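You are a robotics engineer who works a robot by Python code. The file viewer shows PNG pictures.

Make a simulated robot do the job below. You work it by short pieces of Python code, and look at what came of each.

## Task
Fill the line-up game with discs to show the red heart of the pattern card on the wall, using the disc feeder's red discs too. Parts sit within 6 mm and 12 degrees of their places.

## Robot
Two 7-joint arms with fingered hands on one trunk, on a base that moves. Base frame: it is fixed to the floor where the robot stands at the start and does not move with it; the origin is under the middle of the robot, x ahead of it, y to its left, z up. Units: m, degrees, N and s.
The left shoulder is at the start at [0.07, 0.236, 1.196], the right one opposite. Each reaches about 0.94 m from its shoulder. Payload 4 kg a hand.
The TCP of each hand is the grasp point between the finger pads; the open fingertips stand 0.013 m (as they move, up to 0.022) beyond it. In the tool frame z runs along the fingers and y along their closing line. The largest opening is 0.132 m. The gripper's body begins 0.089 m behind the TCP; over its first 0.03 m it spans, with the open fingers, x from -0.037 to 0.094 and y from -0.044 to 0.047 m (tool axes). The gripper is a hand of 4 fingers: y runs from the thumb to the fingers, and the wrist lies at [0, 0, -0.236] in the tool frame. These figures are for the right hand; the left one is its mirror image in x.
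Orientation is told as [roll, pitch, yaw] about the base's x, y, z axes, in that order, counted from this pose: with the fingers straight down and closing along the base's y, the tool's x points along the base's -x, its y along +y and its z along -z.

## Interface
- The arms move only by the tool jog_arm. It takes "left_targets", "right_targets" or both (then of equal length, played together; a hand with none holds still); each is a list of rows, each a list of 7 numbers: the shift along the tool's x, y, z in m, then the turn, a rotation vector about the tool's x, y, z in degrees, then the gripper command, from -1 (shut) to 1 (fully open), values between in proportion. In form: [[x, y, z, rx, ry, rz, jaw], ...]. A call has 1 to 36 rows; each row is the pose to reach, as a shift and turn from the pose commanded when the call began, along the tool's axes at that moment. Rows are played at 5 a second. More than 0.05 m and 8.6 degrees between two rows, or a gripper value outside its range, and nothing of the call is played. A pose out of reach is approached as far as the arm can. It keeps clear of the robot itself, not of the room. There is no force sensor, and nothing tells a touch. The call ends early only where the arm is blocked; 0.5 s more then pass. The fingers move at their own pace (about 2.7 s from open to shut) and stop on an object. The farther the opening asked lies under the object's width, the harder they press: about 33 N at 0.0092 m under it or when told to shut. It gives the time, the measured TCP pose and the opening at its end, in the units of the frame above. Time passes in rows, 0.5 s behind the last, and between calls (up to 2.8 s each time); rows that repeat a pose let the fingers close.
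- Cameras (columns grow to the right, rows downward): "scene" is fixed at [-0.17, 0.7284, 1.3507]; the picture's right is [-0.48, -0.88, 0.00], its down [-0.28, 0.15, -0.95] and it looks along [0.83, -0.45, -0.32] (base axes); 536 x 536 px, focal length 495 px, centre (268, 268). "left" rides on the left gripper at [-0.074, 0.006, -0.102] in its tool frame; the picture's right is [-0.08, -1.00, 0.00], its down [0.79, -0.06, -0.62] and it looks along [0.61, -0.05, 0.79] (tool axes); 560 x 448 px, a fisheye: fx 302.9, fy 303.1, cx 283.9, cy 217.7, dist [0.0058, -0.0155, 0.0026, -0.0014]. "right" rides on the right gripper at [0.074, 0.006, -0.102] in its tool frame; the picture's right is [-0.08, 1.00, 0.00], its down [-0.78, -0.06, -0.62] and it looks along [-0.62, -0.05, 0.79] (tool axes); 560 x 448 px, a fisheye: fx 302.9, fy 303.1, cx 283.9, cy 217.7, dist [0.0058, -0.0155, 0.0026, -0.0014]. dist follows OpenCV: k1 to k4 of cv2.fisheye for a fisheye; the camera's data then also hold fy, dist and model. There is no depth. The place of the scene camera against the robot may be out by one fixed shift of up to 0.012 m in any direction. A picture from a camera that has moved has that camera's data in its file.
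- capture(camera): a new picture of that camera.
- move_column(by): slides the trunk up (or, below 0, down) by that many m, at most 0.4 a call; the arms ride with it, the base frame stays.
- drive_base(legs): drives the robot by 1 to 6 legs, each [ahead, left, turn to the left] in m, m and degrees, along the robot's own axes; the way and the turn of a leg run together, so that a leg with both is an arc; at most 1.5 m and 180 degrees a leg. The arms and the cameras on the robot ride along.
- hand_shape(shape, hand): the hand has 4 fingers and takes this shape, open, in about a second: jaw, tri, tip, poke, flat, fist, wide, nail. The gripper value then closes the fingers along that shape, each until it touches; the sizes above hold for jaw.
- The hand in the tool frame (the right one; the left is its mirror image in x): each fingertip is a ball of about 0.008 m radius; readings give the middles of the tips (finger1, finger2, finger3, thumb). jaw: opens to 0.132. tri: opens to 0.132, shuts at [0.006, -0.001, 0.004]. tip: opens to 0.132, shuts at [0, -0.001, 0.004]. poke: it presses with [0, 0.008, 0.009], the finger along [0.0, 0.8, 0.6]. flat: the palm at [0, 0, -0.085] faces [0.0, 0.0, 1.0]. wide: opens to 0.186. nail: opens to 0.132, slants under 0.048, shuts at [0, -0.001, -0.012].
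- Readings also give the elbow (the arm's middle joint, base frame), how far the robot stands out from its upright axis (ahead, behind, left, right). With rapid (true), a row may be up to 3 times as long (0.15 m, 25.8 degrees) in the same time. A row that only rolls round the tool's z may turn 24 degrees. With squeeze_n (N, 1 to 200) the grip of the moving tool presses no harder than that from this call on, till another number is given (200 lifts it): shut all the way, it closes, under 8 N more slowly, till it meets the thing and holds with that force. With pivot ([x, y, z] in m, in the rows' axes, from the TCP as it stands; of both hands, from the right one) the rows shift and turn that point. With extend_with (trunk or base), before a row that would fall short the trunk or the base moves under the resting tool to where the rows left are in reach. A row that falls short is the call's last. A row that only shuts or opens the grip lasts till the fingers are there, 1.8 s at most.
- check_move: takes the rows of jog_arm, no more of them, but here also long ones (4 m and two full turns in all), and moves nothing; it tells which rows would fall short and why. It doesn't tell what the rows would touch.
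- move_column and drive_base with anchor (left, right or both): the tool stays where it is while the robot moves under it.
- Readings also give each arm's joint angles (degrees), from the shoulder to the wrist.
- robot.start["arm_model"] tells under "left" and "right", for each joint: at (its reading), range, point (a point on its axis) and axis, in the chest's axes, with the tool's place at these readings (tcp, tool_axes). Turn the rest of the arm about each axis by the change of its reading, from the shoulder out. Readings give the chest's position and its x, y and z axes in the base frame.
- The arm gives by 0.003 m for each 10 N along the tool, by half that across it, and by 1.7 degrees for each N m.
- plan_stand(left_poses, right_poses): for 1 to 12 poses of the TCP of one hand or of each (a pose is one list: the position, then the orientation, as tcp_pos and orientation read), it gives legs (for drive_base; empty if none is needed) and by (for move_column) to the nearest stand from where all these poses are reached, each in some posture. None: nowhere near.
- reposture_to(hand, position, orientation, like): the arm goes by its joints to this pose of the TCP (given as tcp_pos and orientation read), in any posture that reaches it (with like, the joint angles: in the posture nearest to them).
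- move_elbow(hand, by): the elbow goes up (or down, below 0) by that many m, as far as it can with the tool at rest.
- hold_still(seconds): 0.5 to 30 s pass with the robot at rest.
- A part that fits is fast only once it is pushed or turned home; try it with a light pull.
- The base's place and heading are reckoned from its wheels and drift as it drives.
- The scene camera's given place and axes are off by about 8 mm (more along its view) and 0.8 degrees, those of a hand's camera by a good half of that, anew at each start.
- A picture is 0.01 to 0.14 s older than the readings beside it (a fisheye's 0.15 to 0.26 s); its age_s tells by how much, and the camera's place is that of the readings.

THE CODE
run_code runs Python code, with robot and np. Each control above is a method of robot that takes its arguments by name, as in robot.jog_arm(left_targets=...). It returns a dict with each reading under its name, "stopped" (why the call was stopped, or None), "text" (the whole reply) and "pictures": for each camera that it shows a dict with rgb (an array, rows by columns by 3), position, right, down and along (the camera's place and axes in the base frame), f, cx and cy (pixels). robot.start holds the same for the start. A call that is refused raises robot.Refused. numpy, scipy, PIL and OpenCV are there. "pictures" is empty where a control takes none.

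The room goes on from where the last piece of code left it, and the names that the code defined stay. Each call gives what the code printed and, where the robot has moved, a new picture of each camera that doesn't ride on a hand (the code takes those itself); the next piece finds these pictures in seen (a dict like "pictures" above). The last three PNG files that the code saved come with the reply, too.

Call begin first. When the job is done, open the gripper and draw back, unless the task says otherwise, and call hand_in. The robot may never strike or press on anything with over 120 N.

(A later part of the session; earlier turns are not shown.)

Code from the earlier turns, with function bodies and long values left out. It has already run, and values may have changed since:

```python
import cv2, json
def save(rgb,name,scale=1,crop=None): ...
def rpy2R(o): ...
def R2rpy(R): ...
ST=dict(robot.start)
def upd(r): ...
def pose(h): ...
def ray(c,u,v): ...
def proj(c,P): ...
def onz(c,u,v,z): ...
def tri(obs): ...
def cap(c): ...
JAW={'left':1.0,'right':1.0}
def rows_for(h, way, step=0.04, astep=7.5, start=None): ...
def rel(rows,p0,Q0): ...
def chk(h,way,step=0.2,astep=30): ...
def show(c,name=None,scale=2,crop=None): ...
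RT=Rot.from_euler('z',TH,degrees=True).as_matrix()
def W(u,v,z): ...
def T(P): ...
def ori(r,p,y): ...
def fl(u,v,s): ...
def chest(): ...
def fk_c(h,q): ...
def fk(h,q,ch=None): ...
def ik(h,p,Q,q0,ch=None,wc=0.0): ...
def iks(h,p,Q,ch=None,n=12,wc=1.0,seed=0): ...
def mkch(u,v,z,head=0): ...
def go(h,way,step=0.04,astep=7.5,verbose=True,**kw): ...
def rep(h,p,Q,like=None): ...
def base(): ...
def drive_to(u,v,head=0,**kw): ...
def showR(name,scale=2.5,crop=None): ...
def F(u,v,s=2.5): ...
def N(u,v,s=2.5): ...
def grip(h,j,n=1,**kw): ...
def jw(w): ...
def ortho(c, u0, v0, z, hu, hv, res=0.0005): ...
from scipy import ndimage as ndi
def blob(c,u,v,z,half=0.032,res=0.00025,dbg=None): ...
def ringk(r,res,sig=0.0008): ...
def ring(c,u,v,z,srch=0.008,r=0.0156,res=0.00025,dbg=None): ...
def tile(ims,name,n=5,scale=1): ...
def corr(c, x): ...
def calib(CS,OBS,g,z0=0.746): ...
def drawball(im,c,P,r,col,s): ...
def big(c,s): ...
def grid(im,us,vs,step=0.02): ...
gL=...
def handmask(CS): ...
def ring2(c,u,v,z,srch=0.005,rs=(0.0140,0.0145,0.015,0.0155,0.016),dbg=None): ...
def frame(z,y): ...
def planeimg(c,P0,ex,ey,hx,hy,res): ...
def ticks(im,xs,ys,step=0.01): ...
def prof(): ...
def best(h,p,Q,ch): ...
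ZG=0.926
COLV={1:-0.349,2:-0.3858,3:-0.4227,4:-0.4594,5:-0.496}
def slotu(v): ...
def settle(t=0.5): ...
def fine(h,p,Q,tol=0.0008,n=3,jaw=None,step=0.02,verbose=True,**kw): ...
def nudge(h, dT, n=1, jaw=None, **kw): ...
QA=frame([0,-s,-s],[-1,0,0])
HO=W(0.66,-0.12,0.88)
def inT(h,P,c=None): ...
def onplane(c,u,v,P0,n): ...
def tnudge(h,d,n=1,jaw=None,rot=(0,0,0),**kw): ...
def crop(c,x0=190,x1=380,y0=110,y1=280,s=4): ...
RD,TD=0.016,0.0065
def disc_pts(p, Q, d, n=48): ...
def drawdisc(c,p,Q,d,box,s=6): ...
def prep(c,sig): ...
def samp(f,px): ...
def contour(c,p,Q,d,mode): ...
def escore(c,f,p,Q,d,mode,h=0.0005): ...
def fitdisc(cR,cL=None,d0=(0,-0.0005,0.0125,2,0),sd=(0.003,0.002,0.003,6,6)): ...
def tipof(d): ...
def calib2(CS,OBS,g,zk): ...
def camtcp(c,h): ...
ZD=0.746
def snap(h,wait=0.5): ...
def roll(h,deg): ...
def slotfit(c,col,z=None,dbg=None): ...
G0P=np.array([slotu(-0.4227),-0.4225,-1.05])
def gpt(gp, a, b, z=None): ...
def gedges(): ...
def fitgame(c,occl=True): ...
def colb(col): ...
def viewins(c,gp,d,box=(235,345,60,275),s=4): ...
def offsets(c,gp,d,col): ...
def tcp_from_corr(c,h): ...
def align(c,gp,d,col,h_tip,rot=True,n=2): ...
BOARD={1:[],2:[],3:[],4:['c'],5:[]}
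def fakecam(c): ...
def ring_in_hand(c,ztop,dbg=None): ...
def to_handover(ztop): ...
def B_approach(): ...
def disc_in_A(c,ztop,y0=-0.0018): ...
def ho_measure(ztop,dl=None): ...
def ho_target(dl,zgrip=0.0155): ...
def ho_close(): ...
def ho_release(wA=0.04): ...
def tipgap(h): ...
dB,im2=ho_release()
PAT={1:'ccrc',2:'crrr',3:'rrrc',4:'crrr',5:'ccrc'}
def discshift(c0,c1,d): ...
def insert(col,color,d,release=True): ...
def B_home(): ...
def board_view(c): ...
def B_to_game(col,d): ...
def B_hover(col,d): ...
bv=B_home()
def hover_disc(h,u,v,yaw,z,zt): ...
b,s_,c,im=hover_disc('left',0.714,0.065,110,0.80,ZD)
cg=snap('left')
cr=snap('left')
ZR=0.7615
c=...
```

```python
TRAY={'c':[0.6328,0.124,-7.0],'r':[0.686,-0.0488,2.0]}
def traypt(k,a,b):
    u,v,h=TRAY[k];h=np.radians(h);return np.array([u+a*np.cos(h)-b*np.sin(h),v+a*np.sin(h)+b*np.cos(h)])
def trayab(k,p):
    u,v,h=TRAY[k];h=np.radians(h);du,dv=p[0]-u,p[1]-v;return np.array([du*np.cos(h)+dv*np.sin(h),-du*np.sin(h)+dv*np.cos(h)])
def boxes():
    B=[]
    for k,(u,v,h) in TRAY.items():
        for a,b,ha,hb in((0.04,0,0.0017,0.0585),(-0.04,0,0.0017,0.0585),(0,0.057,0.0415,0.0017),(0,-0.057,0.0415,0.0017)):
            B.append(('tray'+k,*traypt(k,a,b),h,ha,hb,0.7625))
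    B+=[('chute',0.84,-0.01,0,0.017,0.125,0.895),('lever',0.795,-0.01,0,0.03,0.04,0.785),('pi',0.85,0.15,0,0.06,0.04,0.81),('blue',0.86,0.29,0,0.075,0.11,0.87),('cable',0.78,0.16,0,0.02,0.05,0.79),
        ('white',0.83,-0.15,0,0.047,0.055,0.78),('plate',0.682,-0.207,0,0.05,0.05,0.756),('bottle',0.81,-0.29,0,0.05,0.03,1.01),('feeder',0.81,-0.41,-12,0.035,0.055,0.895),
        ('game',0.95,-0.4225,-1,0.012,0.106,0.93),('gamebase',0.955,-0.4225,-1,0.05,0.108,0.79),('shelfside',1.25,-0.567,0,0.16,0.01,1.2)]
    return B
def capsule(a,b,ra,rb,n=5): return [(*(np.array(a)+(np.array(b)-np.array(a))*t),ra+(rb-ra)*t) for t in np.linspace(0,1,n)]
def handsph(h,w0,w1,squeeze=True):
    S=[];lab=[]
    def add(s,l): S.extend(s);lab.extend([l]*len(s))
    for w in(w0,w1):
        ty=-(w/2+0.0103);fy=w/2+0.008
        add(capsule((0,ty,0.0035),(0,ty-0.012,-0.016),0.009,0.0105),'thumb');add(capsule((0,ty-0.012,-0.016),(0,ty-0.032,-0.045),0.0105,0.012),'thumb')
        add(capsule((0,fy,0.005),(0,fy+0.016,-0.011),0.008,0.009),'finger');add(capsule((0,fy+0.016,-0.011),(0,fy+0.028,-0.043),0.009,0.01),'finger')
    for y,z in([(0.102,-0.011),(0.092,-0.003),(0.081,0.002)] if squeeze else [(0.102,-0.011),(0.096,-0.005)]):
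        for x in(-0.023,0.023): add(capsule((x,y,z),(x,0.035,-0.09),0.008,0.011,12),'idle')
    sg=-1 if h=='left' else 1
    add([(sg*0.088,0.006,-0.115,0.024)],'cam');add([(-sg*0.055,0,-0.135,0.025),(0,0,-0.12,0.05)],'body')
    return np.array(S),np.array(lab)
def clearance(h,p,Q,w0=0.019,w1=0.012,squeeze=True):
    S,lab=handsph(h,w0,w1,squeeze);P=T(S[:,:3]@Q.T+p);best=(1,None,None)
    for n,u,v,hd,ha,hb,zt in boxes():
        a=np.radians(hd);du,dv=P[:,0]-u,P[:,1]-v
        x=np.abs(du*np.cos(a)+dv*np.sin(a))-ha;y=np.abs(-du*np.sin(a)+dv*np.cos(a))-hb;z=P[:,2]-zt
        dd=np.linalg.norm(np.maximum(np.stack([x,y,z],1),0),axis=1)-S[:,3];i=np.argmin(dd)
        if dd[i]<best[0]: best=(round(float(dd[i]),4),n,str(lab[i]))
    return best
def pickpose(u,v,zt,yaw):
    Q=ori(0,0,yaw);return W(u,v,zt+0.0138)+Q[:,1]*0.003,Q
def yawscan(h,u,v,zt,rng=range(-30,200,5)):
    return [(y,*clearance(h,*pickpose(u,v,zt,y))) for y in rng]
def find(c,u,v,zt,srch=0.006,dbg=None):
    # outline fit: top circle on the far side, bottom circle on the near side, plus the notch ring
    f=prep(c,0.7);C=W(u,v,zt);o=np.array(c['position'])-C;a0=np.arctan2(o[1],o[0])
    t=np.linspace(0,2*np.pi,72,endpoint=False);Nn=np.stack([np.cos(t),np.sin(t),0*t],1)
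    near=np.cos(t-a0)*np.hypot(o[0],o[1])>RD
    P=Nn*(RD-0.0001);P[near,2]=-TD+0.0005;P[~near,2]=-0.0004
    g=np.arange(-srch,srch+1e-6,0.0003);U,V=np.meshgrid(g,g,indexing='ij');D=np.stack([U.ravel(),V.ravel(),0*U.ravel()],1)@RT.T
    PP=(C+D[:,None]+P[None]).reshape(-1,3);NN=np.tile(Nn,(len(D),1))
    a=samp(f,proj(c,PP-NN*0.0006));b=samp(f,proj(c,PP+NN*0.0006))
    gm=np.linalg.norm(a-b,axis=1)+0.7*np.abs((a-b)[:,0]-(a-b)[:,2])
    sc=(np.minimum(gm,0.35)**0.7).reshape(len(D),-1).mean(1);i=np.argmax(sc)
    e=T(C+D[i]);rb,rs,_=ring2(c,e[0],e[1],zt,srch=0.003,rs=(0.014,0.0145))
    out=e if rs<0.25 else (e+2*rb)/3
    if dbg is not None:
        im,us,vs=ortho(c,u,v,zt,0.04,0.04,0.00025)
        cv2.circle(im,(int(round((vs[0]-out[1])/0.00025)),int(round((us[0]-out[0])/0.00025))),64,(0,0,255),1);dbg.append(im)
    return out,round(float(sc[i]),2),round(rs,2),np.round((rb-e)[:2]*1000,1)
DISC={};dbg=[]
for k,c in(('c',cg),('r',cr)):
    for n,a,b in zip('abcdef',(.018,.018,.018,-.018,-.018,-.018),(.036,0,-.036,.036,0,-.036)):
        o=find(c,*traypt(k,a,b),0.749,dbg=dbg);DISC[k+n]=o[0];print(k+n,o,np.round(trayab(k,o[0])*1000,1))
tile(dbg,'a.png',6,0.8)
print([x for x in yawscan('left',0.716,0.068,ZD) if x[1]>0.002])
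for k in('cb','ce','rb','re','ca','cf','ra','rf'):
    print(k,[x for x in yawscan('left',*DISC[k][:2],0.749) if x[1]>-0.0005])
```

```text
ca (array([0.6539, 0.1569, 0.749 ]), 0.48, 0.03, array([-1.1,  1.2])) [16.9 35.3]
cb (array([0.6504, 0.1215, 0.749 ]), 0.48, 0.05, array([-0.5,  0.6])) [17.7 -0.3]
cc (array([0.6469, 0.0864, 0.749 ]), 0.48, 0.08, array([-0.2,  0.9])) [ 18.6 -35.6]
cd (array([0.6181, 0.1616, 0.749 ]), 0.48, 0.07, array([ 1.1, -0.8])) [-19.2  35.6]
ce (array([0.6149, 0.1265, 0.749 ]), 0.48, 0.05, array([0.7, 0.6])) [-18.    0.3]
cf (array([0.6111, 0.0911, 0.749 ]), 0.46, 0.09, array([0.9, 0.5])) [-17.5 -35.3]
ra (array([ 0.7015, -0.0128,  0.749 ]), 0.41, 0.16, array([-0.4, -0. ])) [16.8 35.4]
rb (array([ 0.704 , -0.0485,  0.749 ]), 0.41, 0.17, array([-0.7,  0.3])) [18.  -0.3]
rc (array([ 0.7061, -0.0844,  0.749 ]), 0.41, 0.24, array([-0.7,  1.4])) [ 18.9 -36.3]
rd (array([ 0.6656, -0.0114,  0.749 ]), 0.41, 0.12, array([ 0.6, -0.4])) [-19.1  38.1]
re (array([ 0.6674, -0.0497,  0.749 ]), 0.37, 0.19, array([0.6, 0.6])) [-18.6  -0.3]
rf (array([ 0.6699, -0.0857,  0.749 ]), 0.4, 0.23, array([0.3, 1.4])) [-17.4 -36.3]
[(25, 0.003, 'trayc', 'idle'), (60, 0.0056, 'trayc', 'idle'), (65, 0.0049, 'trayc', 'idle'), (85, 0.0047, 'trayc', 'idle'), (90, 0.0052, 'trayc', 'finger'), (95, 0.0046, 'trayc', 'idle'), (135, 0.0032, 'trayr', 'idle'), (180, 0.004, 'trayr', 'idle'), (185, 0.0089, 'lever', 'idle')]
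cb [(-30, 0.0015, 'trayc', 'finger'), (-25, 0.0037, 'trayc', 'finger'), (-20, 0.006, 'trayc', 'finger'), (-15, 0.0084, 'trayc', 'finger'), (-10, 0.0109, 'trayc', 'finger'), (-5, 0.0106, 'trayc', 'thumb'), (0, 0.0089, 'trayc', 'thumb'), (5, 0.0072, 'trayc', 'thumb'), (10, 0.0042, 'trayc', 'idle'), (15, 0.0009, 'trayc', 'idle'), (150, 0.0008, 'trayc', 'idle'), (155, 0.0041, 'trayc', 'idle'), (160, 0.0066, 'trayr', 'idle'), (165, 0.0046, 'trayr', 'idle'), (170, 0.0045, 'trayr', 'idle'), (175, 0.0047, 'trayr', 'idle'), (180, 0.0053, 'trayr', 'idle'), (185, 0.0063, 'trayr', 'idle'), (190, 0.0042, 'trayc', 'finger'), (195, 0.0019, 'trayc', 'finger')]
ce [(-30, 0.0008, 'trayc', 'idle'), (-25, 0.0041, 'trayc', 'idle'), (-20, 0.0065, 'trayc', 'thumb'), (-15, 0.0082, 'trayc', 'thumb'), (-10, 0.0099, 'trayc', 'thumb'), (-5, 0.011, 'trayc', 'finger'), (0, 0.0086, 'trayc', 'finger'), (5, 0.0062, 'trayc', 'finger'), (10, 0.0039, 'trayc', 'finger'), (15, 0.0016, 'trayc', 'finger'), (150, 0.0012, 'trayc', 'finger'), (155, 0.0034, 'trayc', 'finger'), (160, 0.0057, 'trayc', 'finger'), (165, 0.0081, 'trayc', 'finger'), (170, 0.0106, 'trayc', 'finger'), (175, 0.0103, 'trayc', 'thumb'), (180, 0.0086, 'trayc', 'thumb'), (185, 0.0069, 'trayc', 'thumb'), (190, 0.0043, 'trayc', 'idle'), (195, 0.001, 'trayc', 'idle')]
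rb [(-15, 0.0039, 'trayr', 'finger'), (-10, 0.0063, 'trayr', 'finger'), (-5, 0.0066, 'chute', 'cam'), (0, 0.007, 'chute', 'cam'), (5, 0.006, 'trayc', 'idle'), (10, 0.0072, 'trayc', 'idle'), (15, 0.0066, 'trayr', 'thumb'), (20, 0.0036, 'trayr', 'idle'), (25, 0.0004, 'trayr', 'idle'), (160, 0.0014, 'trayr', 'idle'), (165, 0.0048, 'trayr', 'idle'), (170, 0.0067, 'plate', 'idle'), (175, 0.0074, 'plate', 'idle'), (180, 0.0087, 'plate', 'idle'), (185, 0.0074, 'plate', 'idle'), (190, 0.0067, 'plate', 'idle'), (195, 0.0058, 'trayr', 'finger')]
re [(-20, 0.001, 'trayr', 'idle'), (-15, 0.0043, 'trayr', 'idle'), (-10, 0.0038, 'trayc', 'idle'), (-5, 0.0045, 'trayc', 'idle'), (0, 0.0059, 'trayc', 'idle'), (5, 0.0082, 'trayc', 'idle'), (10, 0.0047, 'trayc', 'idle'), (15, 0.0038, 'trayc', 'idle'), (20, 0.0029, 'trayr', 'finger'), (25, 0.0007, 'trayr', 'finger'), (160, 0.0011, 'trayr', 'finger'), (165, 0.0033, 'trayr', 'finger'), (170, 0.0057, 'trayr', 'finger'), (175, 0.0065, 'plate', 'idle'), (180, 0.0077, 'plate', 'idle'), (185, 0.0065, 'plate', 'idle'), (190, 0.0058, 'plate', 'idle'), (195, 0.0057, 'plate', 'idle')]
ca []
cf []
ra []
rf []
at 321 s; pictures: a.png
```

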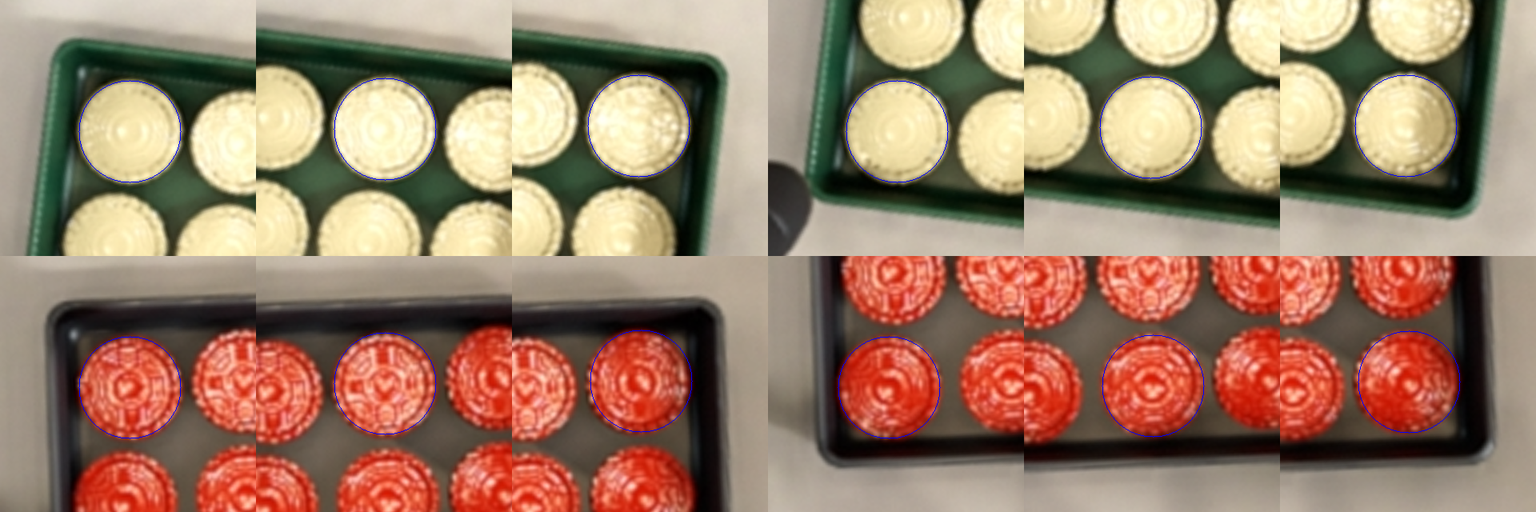

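```python
def disc_rel(c,b): p,Q=c['tcp'];return Q.T@(W(*b)-p)
def pick(h,u,v,zt,yaw,w=0.019,press=0.002,sq=5,yoff=-0.003,lift=True):
    cl=clearance(h,*pickpose(u,v,zt,yaw),w0=w);print('clearance',cl);assert cl[0]>0.0015
    Q=ori(0,0,yaw);dbg=[]
    assert go(h,[(W(u,v,zt+0.06),Q,jw(0.044))],verbose=False,squeeze_n=sq)
    c=snap(h);b,*r=find(c,u,v,zt,srch=0.008);print('far',b,r)
    go(h,[(W(b[0],b[1],zt+0.036)-Q[:,1]*yoff,Q)],verbose=False)
    c=snap(h);b,*r=find(c,b[0],b[1],zt,srch=0.004,dbg=dbg);d=disc_rel(c,b);print('near',b,r,'in tool',d)
    cl=clearance(h,*pickpose(b[0],b[1],zt,yaw),w0=w);assert cl[0]>0.001,cl
    grip_q(h,jw(w),n=3)
    nz=c['tcp'][1].T@np.array([0,0,1.]);z0=(c['tcp'][0][2]+pose(h)[0][2])/2
    tnudge(h,[d[0],d[1]-yoff,z0-(zt+0.0138)-0.004],n=3)
    ca=snap(h);z1=(ca['tcp'][0][2]+pose(h)[0][2])/2
    dl,sv,im=disc_in_A(ca,z1-zt,y0=yoff);print('above',dl,round(sv,1),'z',round(z1,4),'w',ST[h+'_width'])
    tnudge(h,[np.clip(dl[0],-.002,.002)*0.7,np.clip(dl[1]-yoff,-.002,.002),0])
    tnudge(h,[0,0,z1-(zt+0.0138)+press],n=3)
    c0=snap(h);print('down z',round(pose(h)[0][2],4),round(c0['tcp'][0][2],4),'w',ST[h+'_width'])
    grip_q(h,-1,n=2,squeeze_n=sq);settle();w1=ST[h+'_width'];g1=tipgap(h)
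    tnudge(h,[0,0,-0.010-press],n=4)
    c2=snap(h);w2=ST[h+'_width'];g2=tipgap(h);print('closed',w1,round(g1,4),'lifted',w2,round(g2,4))
    ok=0.0265<g2<0.036
    return ok,np.hstack([cv2.resize(dbg[0],(450,450)),cv2.resize(im,(420,450)),crop(c0,215,355,130,280,3),crop(c2,215,355,130,280,3)])
def grip_q(h,j,n=1,**kw):
    upd(robot.jog_arm(**{h+'_targets':[[0,0,0,0,0,0,float(j)]]*n},**kw));JAW[h]=j
go('left',[(W(0.67,0.0,0.86),ori(0,0,45),jw(0.044)),(W(0.71,0.06,0.84),ori(0,0,90))])
ok,im=pick('left',0.716,0.068,ZD,90);save(im,'a.png');print(ok)
```

```text
left T [0.7091 0.06   0.8395] [-0.3  0.2 90.1] err [-0.9 -0.  -0.5] 0.4 w 0.0445 q [ 60  54 -92 108 -69 -24 -40] t 324.5
clearance (0.0052, 'trayc', 'finger')
far [0.7165 0.0661 0.746 ] [0.23, 0.45, array([-0.4,  2.9])]
near [0.7169 0.0657 0.746 ] [0.25, 0.47, array([ 0.4, -0.1])] in tool [ 0.0028 -0.0023  0.0376]
above [ 0.0003 -0.0047  0.0212] 13.2 z 0.764 w 0.0199
down z 0.7576 0.7583 w 0.0197
closed 0.012 0.0303 lifted 0.0116 0.0303
True
at 336 s; pictures: scene, a.png
```

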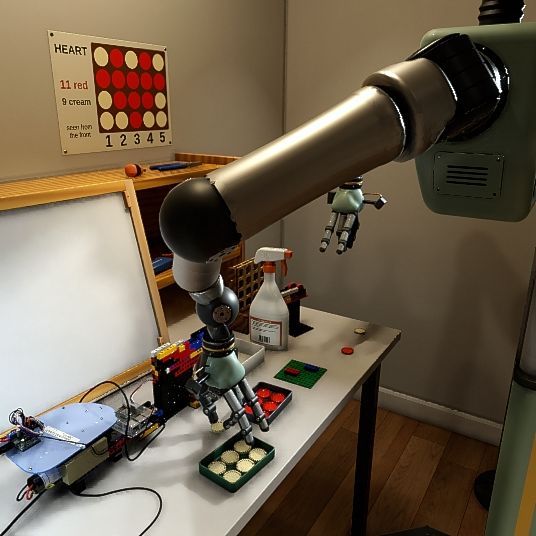

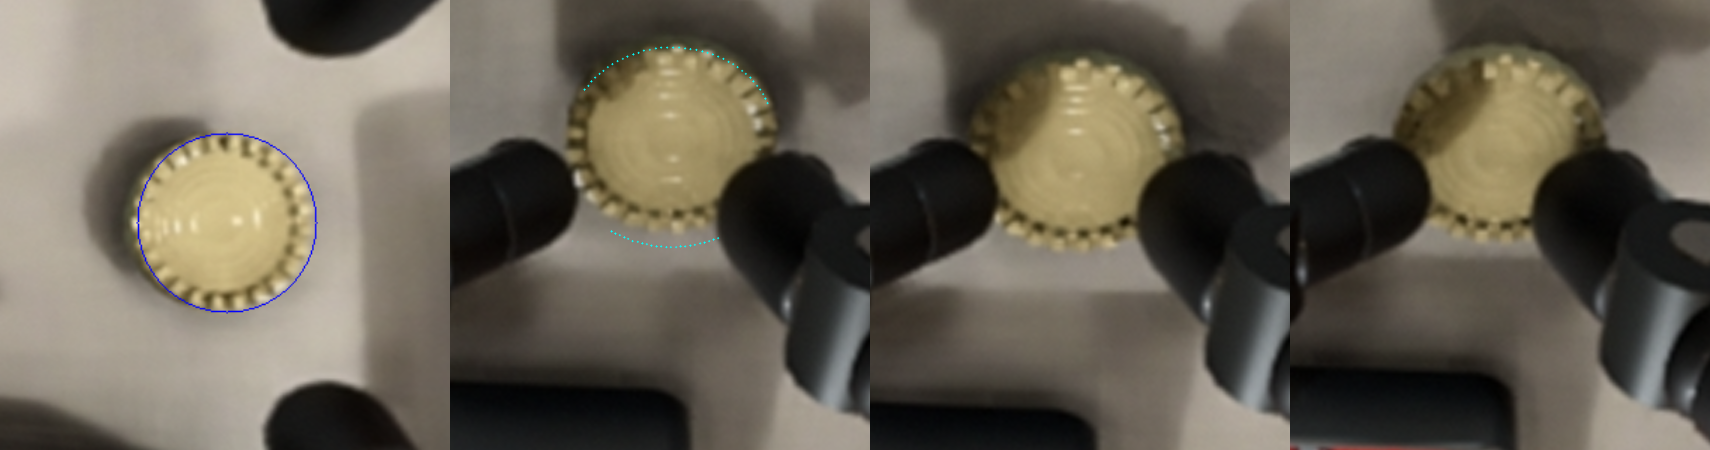

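```python
def disc_in_A(c,ztop,y0=-0.0022):
    p,Q=c['tcp'];sgn=-1 if c['hand']=='left' else 1
    t1=np.radians(np.linspace(-60,60,32));t2=np.radians(180+np.linspace(-32,32,32))
    U=lambda t:np.stack([sgn*np.cos(t),np.sin(t),0*t],1)
    Nn=np.vstack([U(t1),U(t2)]);P=np.vstack([U(t1)*RD+[0,0,ztop+TD-0.0005],U(t2)*(RD-0.0002)+[0,0,ztop+0.0003]])
    t3=np.radians(np.r_[np.arange(-60,60,2.5),180+np.arange(-30,30,2.5)]);P3=U(t3)*0.0144+[0,0,ztop+0.0004]
    f=prep(c,0.7);gr=np.log(np.asarray(c['rgb']).astype(np.float32)[...,:2].mean(-1)+20);gr=gr-cv2.GaussianBlur(gr,(0,0),3);gr=gr/np.sqrt(cv2.GaussianBlur(gr**2,(0,0),3)+0.03**2)
    X,Y=np.meshgrid(np.arange(-0.006,0.0061,0.00025),y0+np.arange(-0.003,0.0031,0.00025));D=np.stack([X.ravel(),Y.ravel(),0*X.ravel()],1)
    PP=(D[:,None]+P[None]).reshape(-1,3);NN=np.tile(Nn,(len(D),1))
    a=samp(f,proj(c,(PP-NN*0.0006)@Q.T+p));b=samp(f,proj(c,(PP+NN*0.0006)@Q.T+p))
    gm=np.linalg.norm(a-b,axis=1)+0.7*np.abs((a-b)[:,0]-(a-b)[:,2])
    e=(np.minimum(gm,0.3)**0.7).reshape(len(D),-1).mean(1)
    px=proj(c,(D[:,None]+P3[None]).reshape(-1,3)@Q.T+p)
    hs=np.abs((ndi.map_coordinates(gr,[px[:,1],px[:,0]],order=1).reshape(len(D),-1)*np.exp(24j*t3)).mean(1))
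    v=e+0.3*hs-0.004*((D[:,1]-y0)/0.001)**2-0.004*(D[:,0]/0.003)**2;i=np.argmax(v)
    im=big(c,4)
    for q in np.round((proj(c,(P+D[i])@Q.T+p)+.5)*4-.5).astype(int): cv2.circle(im,tuple(map(int,q)),1,(0,255,255),-1)
    return np.array([D[i,0],D[i,1],ztop+TD/2]),float(v[i]*100),im[130*4:280*4,215*4:355*4]
def handover_in(ztop=0.0135):
    to_handover(ztop);assert 0.0265<tipgap('left')<0.045
    B_approach()
    dl,d,im1=ho_measure(ztop);tg=ho_target(dl)
    assert np.abs(d[:3]-[0,0,0.045]).max()<0.009
    tnudge('right',d[:3]-tg-[0,0,0.008],n=3)
    _,d,im2=ho_measure(ztop,dl);assert np.abs(d[:3]-tg-[0,0,0.008]).max()<0.004
    tnudge('right',d[:3]-tg,n=2)
    _,d,im3=ho_measure(ztop,dl);assert np.abs(d[:3]-tg).max()<0.003
    if np.abs(d[:3]-tg).max()>0.0005: tnudge('right',d[:3]-tg)
    return im1,im3
im1,im3=handover_in()
im4=ho_close();print(tipgap('right'))
tile([im1,im3,im4],'a.png',1,0.8)
```

```text
left T [ 0.6595 -0.108   0.8946] [ 0.2 45.3 90.2] err [-0.5  0.2  2.8] 0.3 w 0.0115 q [ 54  63 -96 117 -29   3 -51] t 340.8
right T [ 0.6629 -0.1489  0.9147] [-45.1  -0.2 180. ] err [2.9 2.9 2.9] 0.2 w 0.0187 q [  75   35 -119  116  -16  -10 -118] t 346.2
in A [ 0.0005 -0.0032  0.0168] pred in B [-0.0009  0.0007  0.0427] fit [-0.0003 -0.      0.0436  0.9737 -0.483 ] 43
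in A [ 0.0005 -0.0032  0.0168] pred in B [0.0019 0.0026 0.0244] fit [ 0.0017  0.0015  0.025   2.392  -0.1022] 43
in A [ 0.0005 -0.0032  0.0168] pred in B [0.0036 0.0026 0.0162] fit [ 0.0029  0.0014  0.0163  2.4831 -1.1423] 44
grip -1 0.0022 [[0.0232, 0.0967, -0.0068], [0.0007, 0.0081, 0.005], [-0.0234, 0.0921, -0.0039], [0.0005, -0.0109, 0.0034]] None
B width 0.0024 A width 0.0115
0.019
at 352 s; pictures: scene, a.png
```

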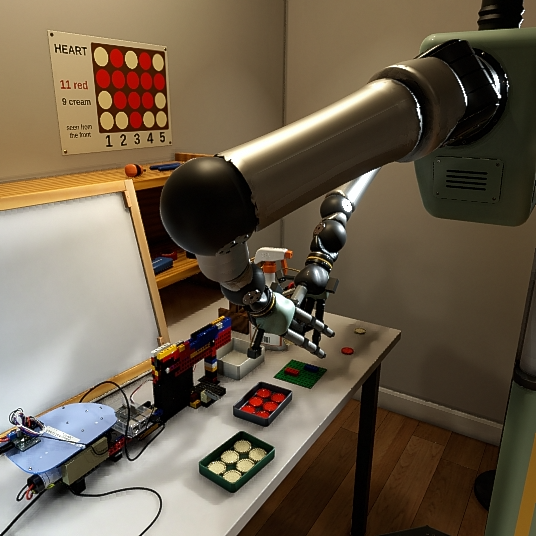

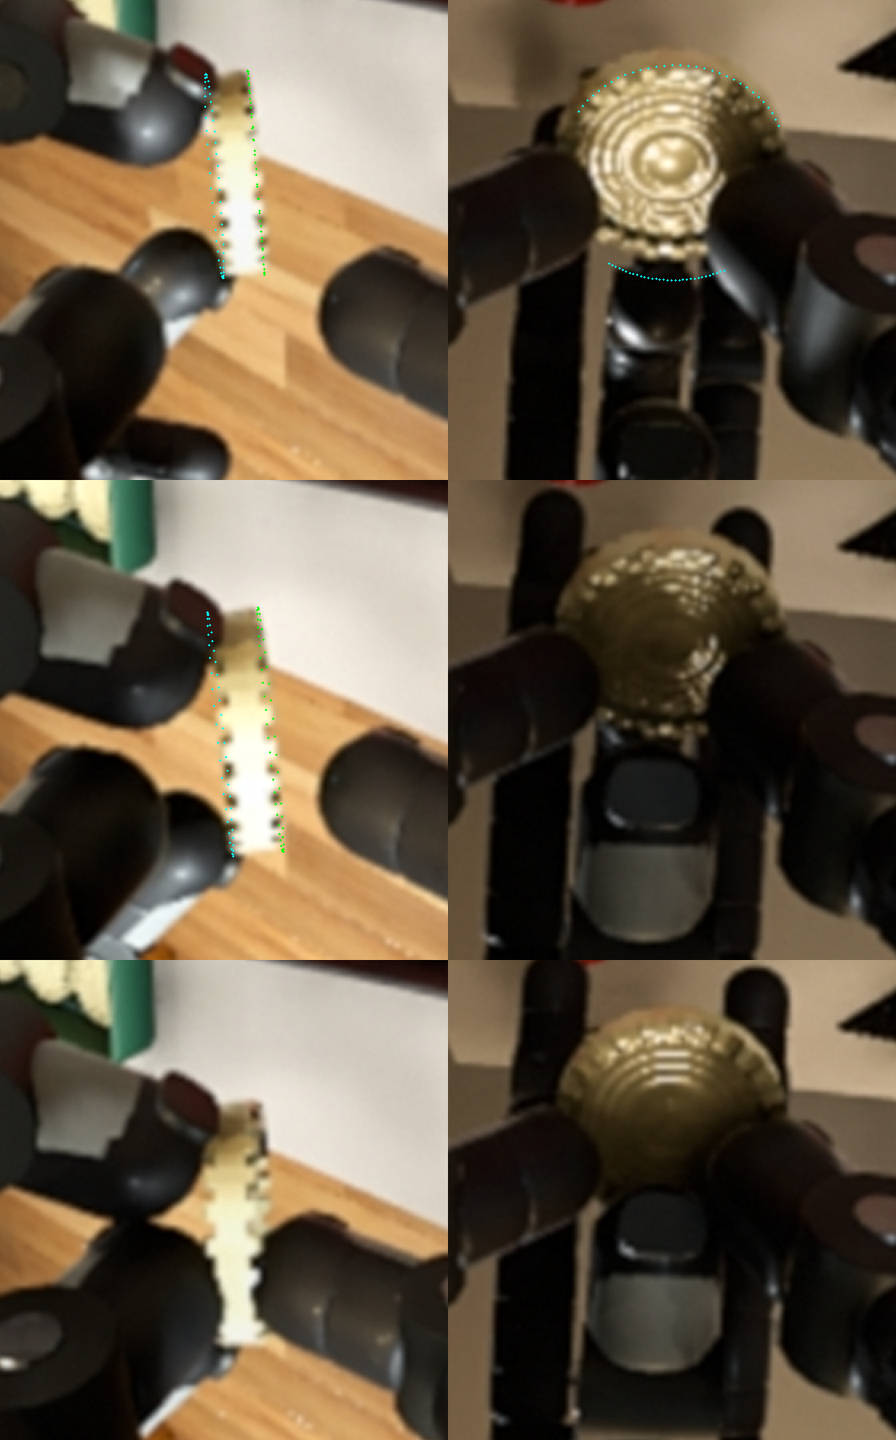

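```python
dB,im2=ho_release();save(im2,'a.png');print(tipgap('right'))
```

```text
grip -0.394 0.0406 [[-0.0225, 0.1008, -0.0095], [0.0005, 0.0284, 0.0045], [0.0229, 0.101, -0.0101], [-0.0006, -0.0304, 0.0035]] None
held [ 0.0014 -0.0003  0.0162  3.0188 -1.6719] 60 [0.0006 0.0005] 0.0034
0.019
at 355 s; pictures: scene, a.png
```

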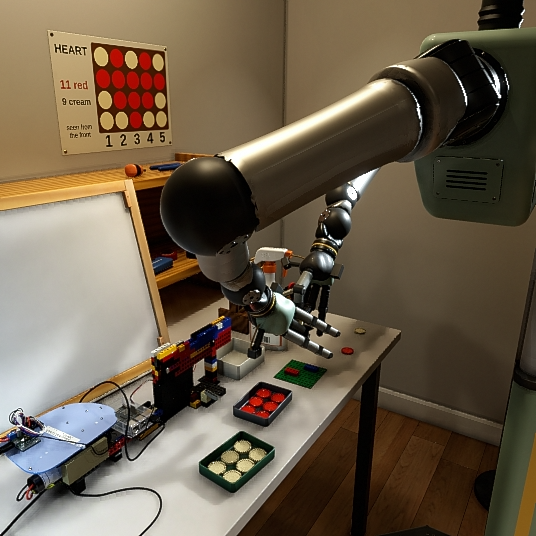

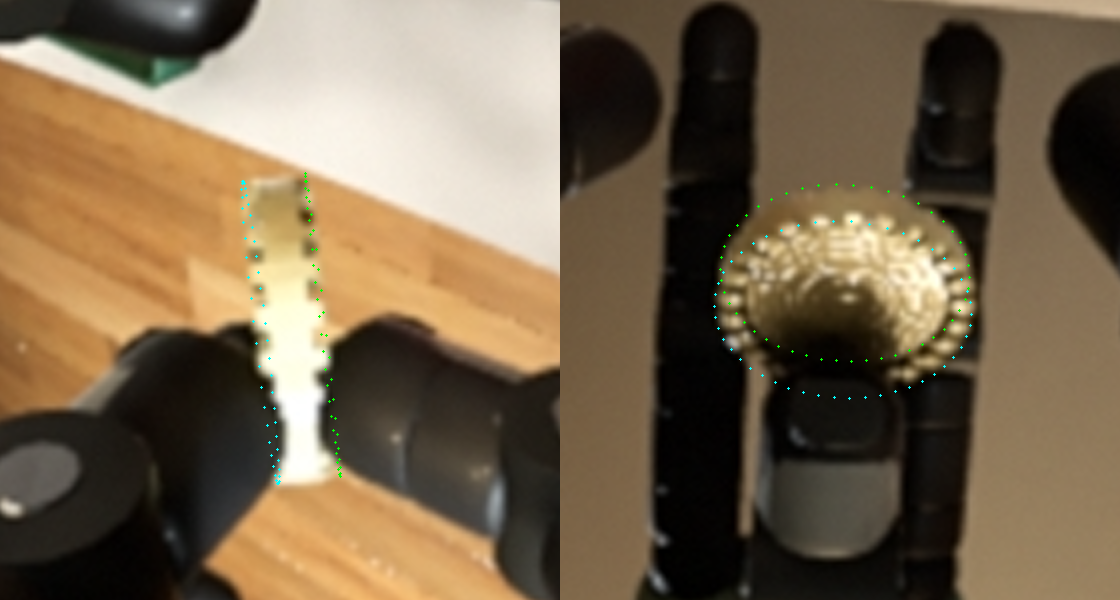

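```python
d2,im0=B_to_game(5,dB)
ok,im=insert(5,'c',d2);save(np.hstack([im0,im]),'a.png')
```

```text
refit [ 0.0011 -0.001   0.0151  3.553  -0.5725] 42 tip [ 0.0011 -0.002   0.031 ]
right T [ 0.948  -0.496   0.9775] [  0.1   0.3 -91.2] err [-0.9  0.   3.3] 0.0 w 0.0034 q [  97   27 -122   62  -66   19  128] t 365.5
hover [ 0.9506 -0.4227 -0.9653] [-2.1  1.2 20.4] [-3.6  0.6]
above [1.3 0.9 2.5] [ 0.2 -0. ]
above [-0.1 -0.5  4.1] [ 0.1 -0. ]
in [ -0.5   0.4 -13.8] [0.2 0.1] shift (0.87, 0.0, 0.0)
grip -0.727 0.0192 [[0.0234, 0.1026, -0.0121], [-0.0001, 0.0163, 0.0053], [-0.023, 0.1, -0.0103], [-0.0002, -0.0191, 0.0029]] None
at 373 s; pictures: scene, a.png
```

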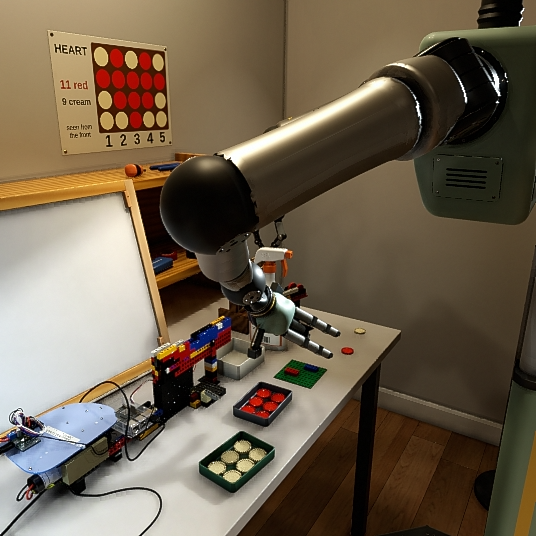

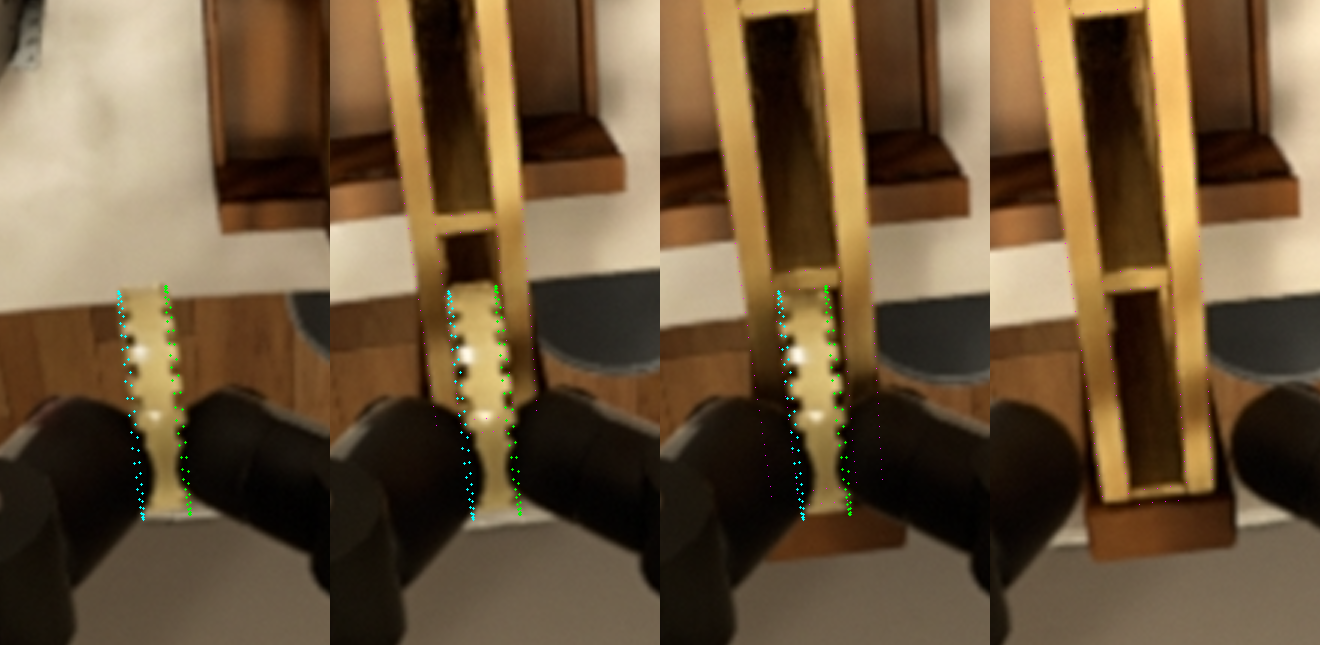

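```python
LOG=[]
_snap=snap
def snap(h,wait=0.5):
    p=_snap(h,wait);LOG.append(p);del LOG[:-80];return p
def disc_in_A(c,ztop,y0=-0.0026):
    p,Q=c['tcp'];sgn=-1 if c['hand']=='left' else 1
    t1=np.radians(np.linspace(-70,70,32));t2=np.radians(180+np.linspace(-32,32,32))
    U=lambda t:np.stack([sgn*np.cos(t),np.sin(t),0*t],1)
    Nn=np.vstack([U(t1),U(t2)]);P=np.vstack([U(t1)*RD+[0,0,ztop+TD-0.0005],U(t2)*(RD-0.0002)+[0,0,ztop+0.0003]])
    f=prep(c,0.7)
    X,Y=np.meshgrid(np.arange(-0.006,0.0061,0.00025),y0+np.arange(-0.004,0.0041,0.00025));D=np.stack([X.ravel(),Y.ravel(),0*X.ravel()],1)
    PP=(D[:,None]+P[None]).reshape(-1,3);NN=np.tile(Nn,(len(D),1))
    a=samp(f,proj(c,(PP-NN*0.0009)@Q.T+p));b=samp(f,proj(c,(PP+NN*0.0009)@Q.T+p));e=a-b
    gm=np.clip(e[:,0]-e[:,2],-0.05,0.25)*2+np.minimum(np.linalg.norm(e,axis=1),0.25)*0.25
    v=gm.reshape(len(D),-1).mean(1)-0.001*((D[:,1]-y0)/0.001)**2-0.002*(D[:,0]/0.003)**2;i=np.argmax(v)
    im=big(c,4)
    for q in np.round((proj(c,(P+D[i])@Q.T+p)+.5)*4-.5).astype(int): cv2.circle(im,tuple(map(int,q)),1,(0,255,255),-1)
    return np.array([D[i,0],D[i,1],ztop+TD/2]),float(v[i]*100),im[130*4:280*4,215*4:355*4]
def ho_target(dl,zgrip=0.015): return np.array([-dl[1]*0.5,0.0016,zgrip])
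bv=B_home();save(bv,'b.png')
ZTR=0.7485
def A_to(u,v,yaw,z=0.84):
    p,Q=pose('left')
    if Q[2,2]>-0.95: go('left',[(W(0.655,-0.06,0.88),ori(0,0,90),jw(0.044))],verbose=False)
    go('left',[(W(u,v,z),ori(0,0,(90+yaw)/2),jw(0.044)),(None,ori(0,0,yaw))])
A_to(0.615,0.1265,172)
ok,im=pick('left',0.615,0.1265,ZTR,172,w=0.016);save(im,'a.png');print(ok)
```

```text
left T [0.6178 0.1281 0.8391] [  0.2   0.3 171.9] err [ 2.8  1.6 -0.9] 0.4 w 0.0435 q [  64   72 -106  121  -57  -27   35] t 382.5
clearance (0.0113, 'trayc', 'thumb')
far [0.6166 0.1272 0.7485] [0.45, 0.2, array([ 0.3, -0.1])]
near [0.6166 0.1286 0.7485] [0.45, 0.26, array([0.1, 0.1])] in tool [ 0.0008 -0.0036  0.038 ]
above [-0.002  -0.0035  0.0225] 17.9 z 0.7677 w 0.0157
down z 0.7622 0.7624 w 0.0163
closed 0.0156 0.0337 lifted 0.0152 0.0337
True
at 394 s; pictures: scene, b.png, a.png
```

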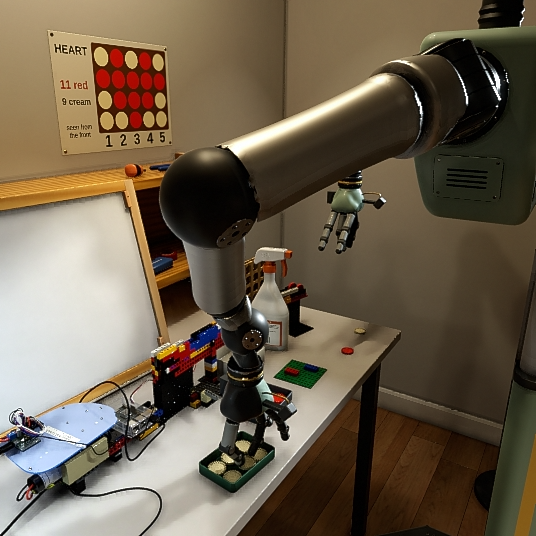

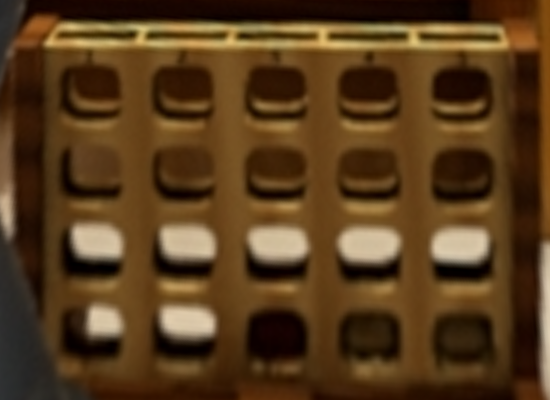

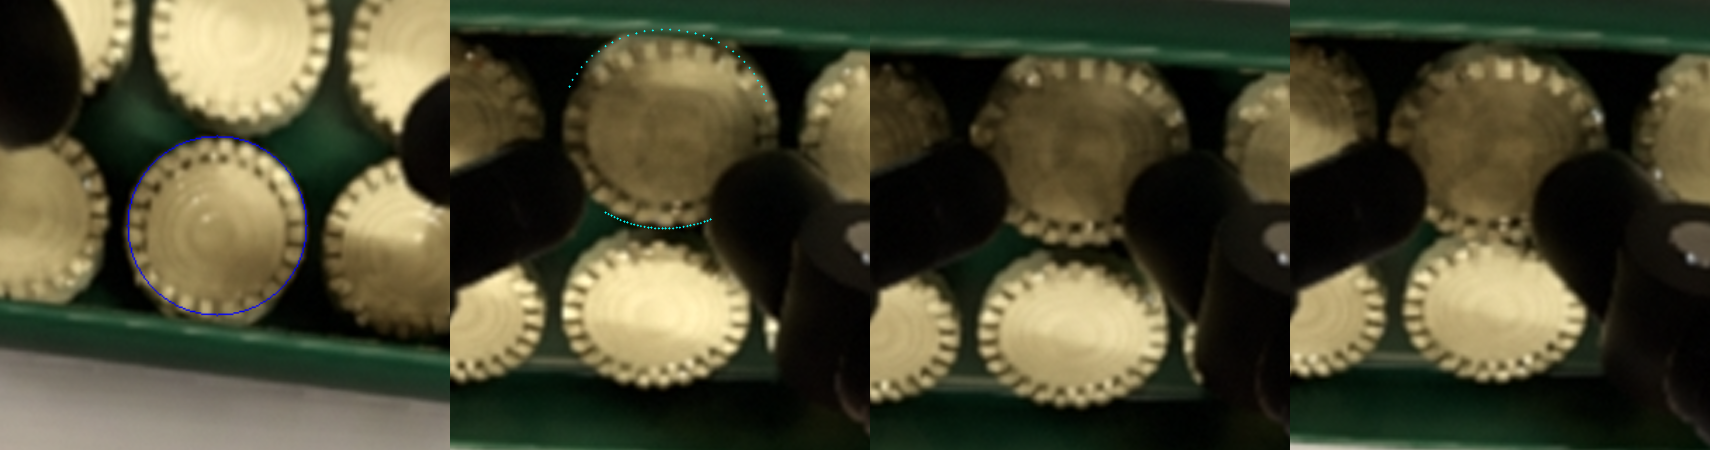

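```python
def to_handover(ztop):
    p,Q=pose('left');t=T(p);zc=ztop+TD/2
    go('left',[(W(t[0],t[1],max(t[2],0.82)),None),(W(0.655,-0.03,0.87),ori(0,0,90)),(HO-QA[:,2]*zc,QA)],step=0.02,astep=6)
im1,im3=handover_in()
im4=ho_close();print(tipgap('right'))
tile([im1,im3,im4],'a.png',1,0.7)
```

```text
left T [ 0.6609 -0.1072  0.8937] [-0.1 44.9 89.9] err [0.9 0.9 1.9] 0.1 w 0.0151 q [  60   63 -103  117  -27    3  -49] t 399.4
right T [ 0.6639 -0.151   0.9114] [-45.    0.1 179.8] err [ 3.9  0.9 -0.4] 0.2 w 0.0191 q [  76   35 -119  116  -16  -10 -118] t 405.2
in A [-0.002  -0.0021  0.0168] pred in B [-0.0022  0.0016  0.0455] fit [-0.0019 -0.0008  0.0459  0.435  -1.1637] 42
in A [-0.002  -0.0021  0.0168] pred in B [0.0021 0.0011 0.0227] fit [0.0023 0.0004 0.0231 3.0688 0.0445] 44
in A [-0.002  -0.0021  0.0168] pred in B [0.0009 0.0042 0.0145] fit [ 0.0011  0.0025  0.0148  1.3485 -0.9472] 47
grip -1 0.0028 [[0.0227, 0.09, -0.0016], [-0.0003, 0.0098, 0.0052], [-0.0223, 0.0901, -0.0013], [-0.0005, -0.0099, 0.0022]] None
B width 0.0028 A width 0.0153
0.019700000000000002
at 411 s; pictures: scene, a.png
```

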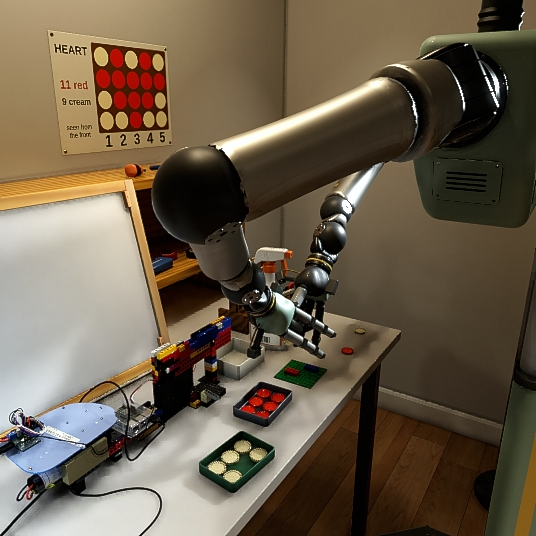

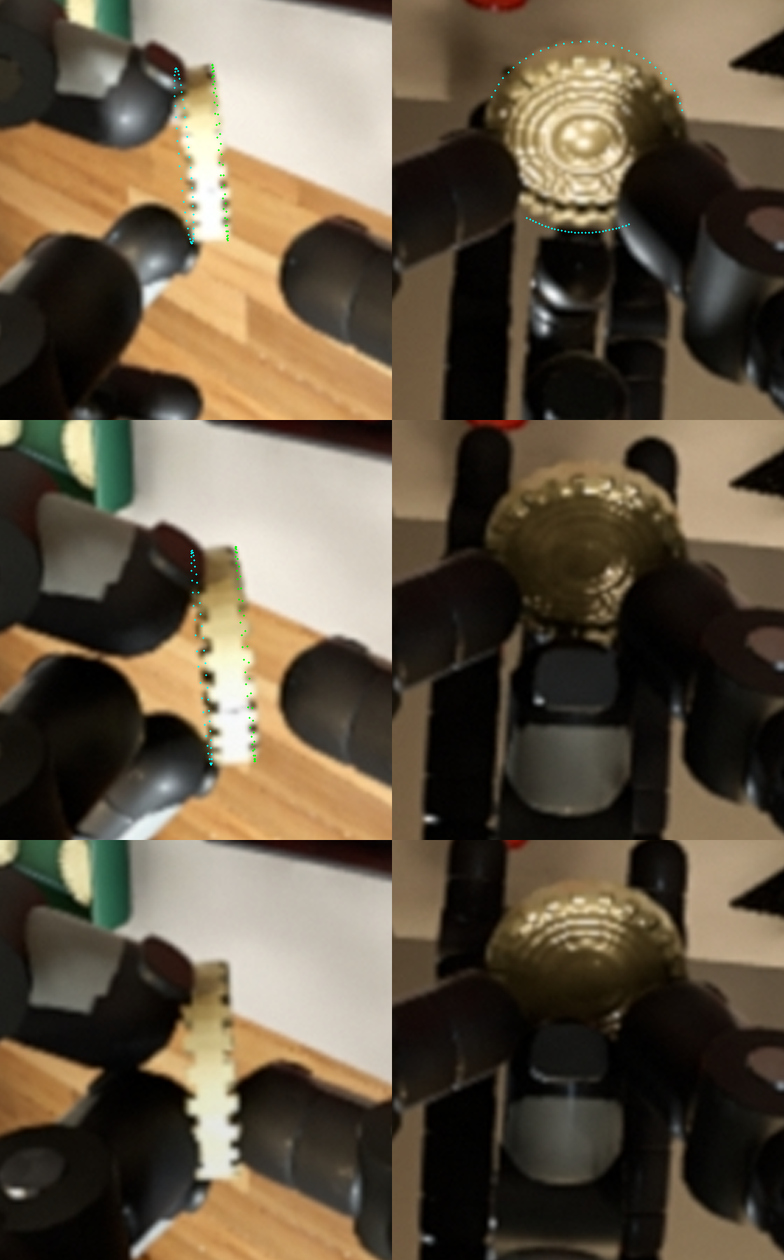

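```python
def finish(col,color):
    global dB,d2
    assert tipgap('right')>0.0172
    dB,im2=ho_release();assert tipgap('right')>0.0172
    d2,im0=B_to_game(col,dB)
    ok,im=insert(col,color,d2);im=np.hstack([im0,im])
    if ok:
        bv=B_home();im=np.hstack([im,cv2.resize(bv,(int(550*645/400*0.7),int(645*0.7)))[:, :].repeat(1,0) if False else np.vstack([bv,np.zeros((645-400,550,3),np.uint8)])])
    save(im2,'b.png',0.6);save(im,'c.png',0.8);print(BOARD);return ok
finish(2,'c')
```

```text
grip -0.394 0.0399 [[-0.0226, 0.0971, -0.0078], [0.0003, 0.0274, 0.0046], [0.0232, 0.1009, -0.0113], [-0.0001, -0.0303, 0.0035]] None
held [ 0.002   0.0011  0.0151  1.2261 -1.3756] 67 [0.0008 0.0006] 0.0028
refit [ 0.0018  0.0005  0.0146  4.9491 -0.9435] 49 tip [ 0.0018 -0.0009  0.0306]
right T [ 0.9501 -0.3831  0.9721] [  0.1   0.2 -91.1] err [-0.8  2.7 -1. ] 0.0 w 0.0026 q [  96   16 -119   61  -67   18  138] t 425.7
hover [ 0.9504 -0.4229 -0.9578] [-2.5  4.7 15.5] [-4.8  0.8]
above [ 2.  -1.4  3.7] [-0.2  0.1]
above [ 0.3 -1.   4.1] [-0.2  0.1]
in [  0.7  -0.1 -11.9] [-0.3  0.1] shift (0.87, -1.0, -1.0)
grip -0.727 0.0184 [[0.023, 0.1019, -0.0122], [0.0005, 0.0163, 0.0047], [-0.0236, 0.1011, -0.0098], [0.0001, -0.0194, 0.0041]] None
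{1: [], 2: ['c'], 3: ['r'], 4: ['c'], 5: ['c']}
at 438 s; pictures: scene, b.png, c.png
```

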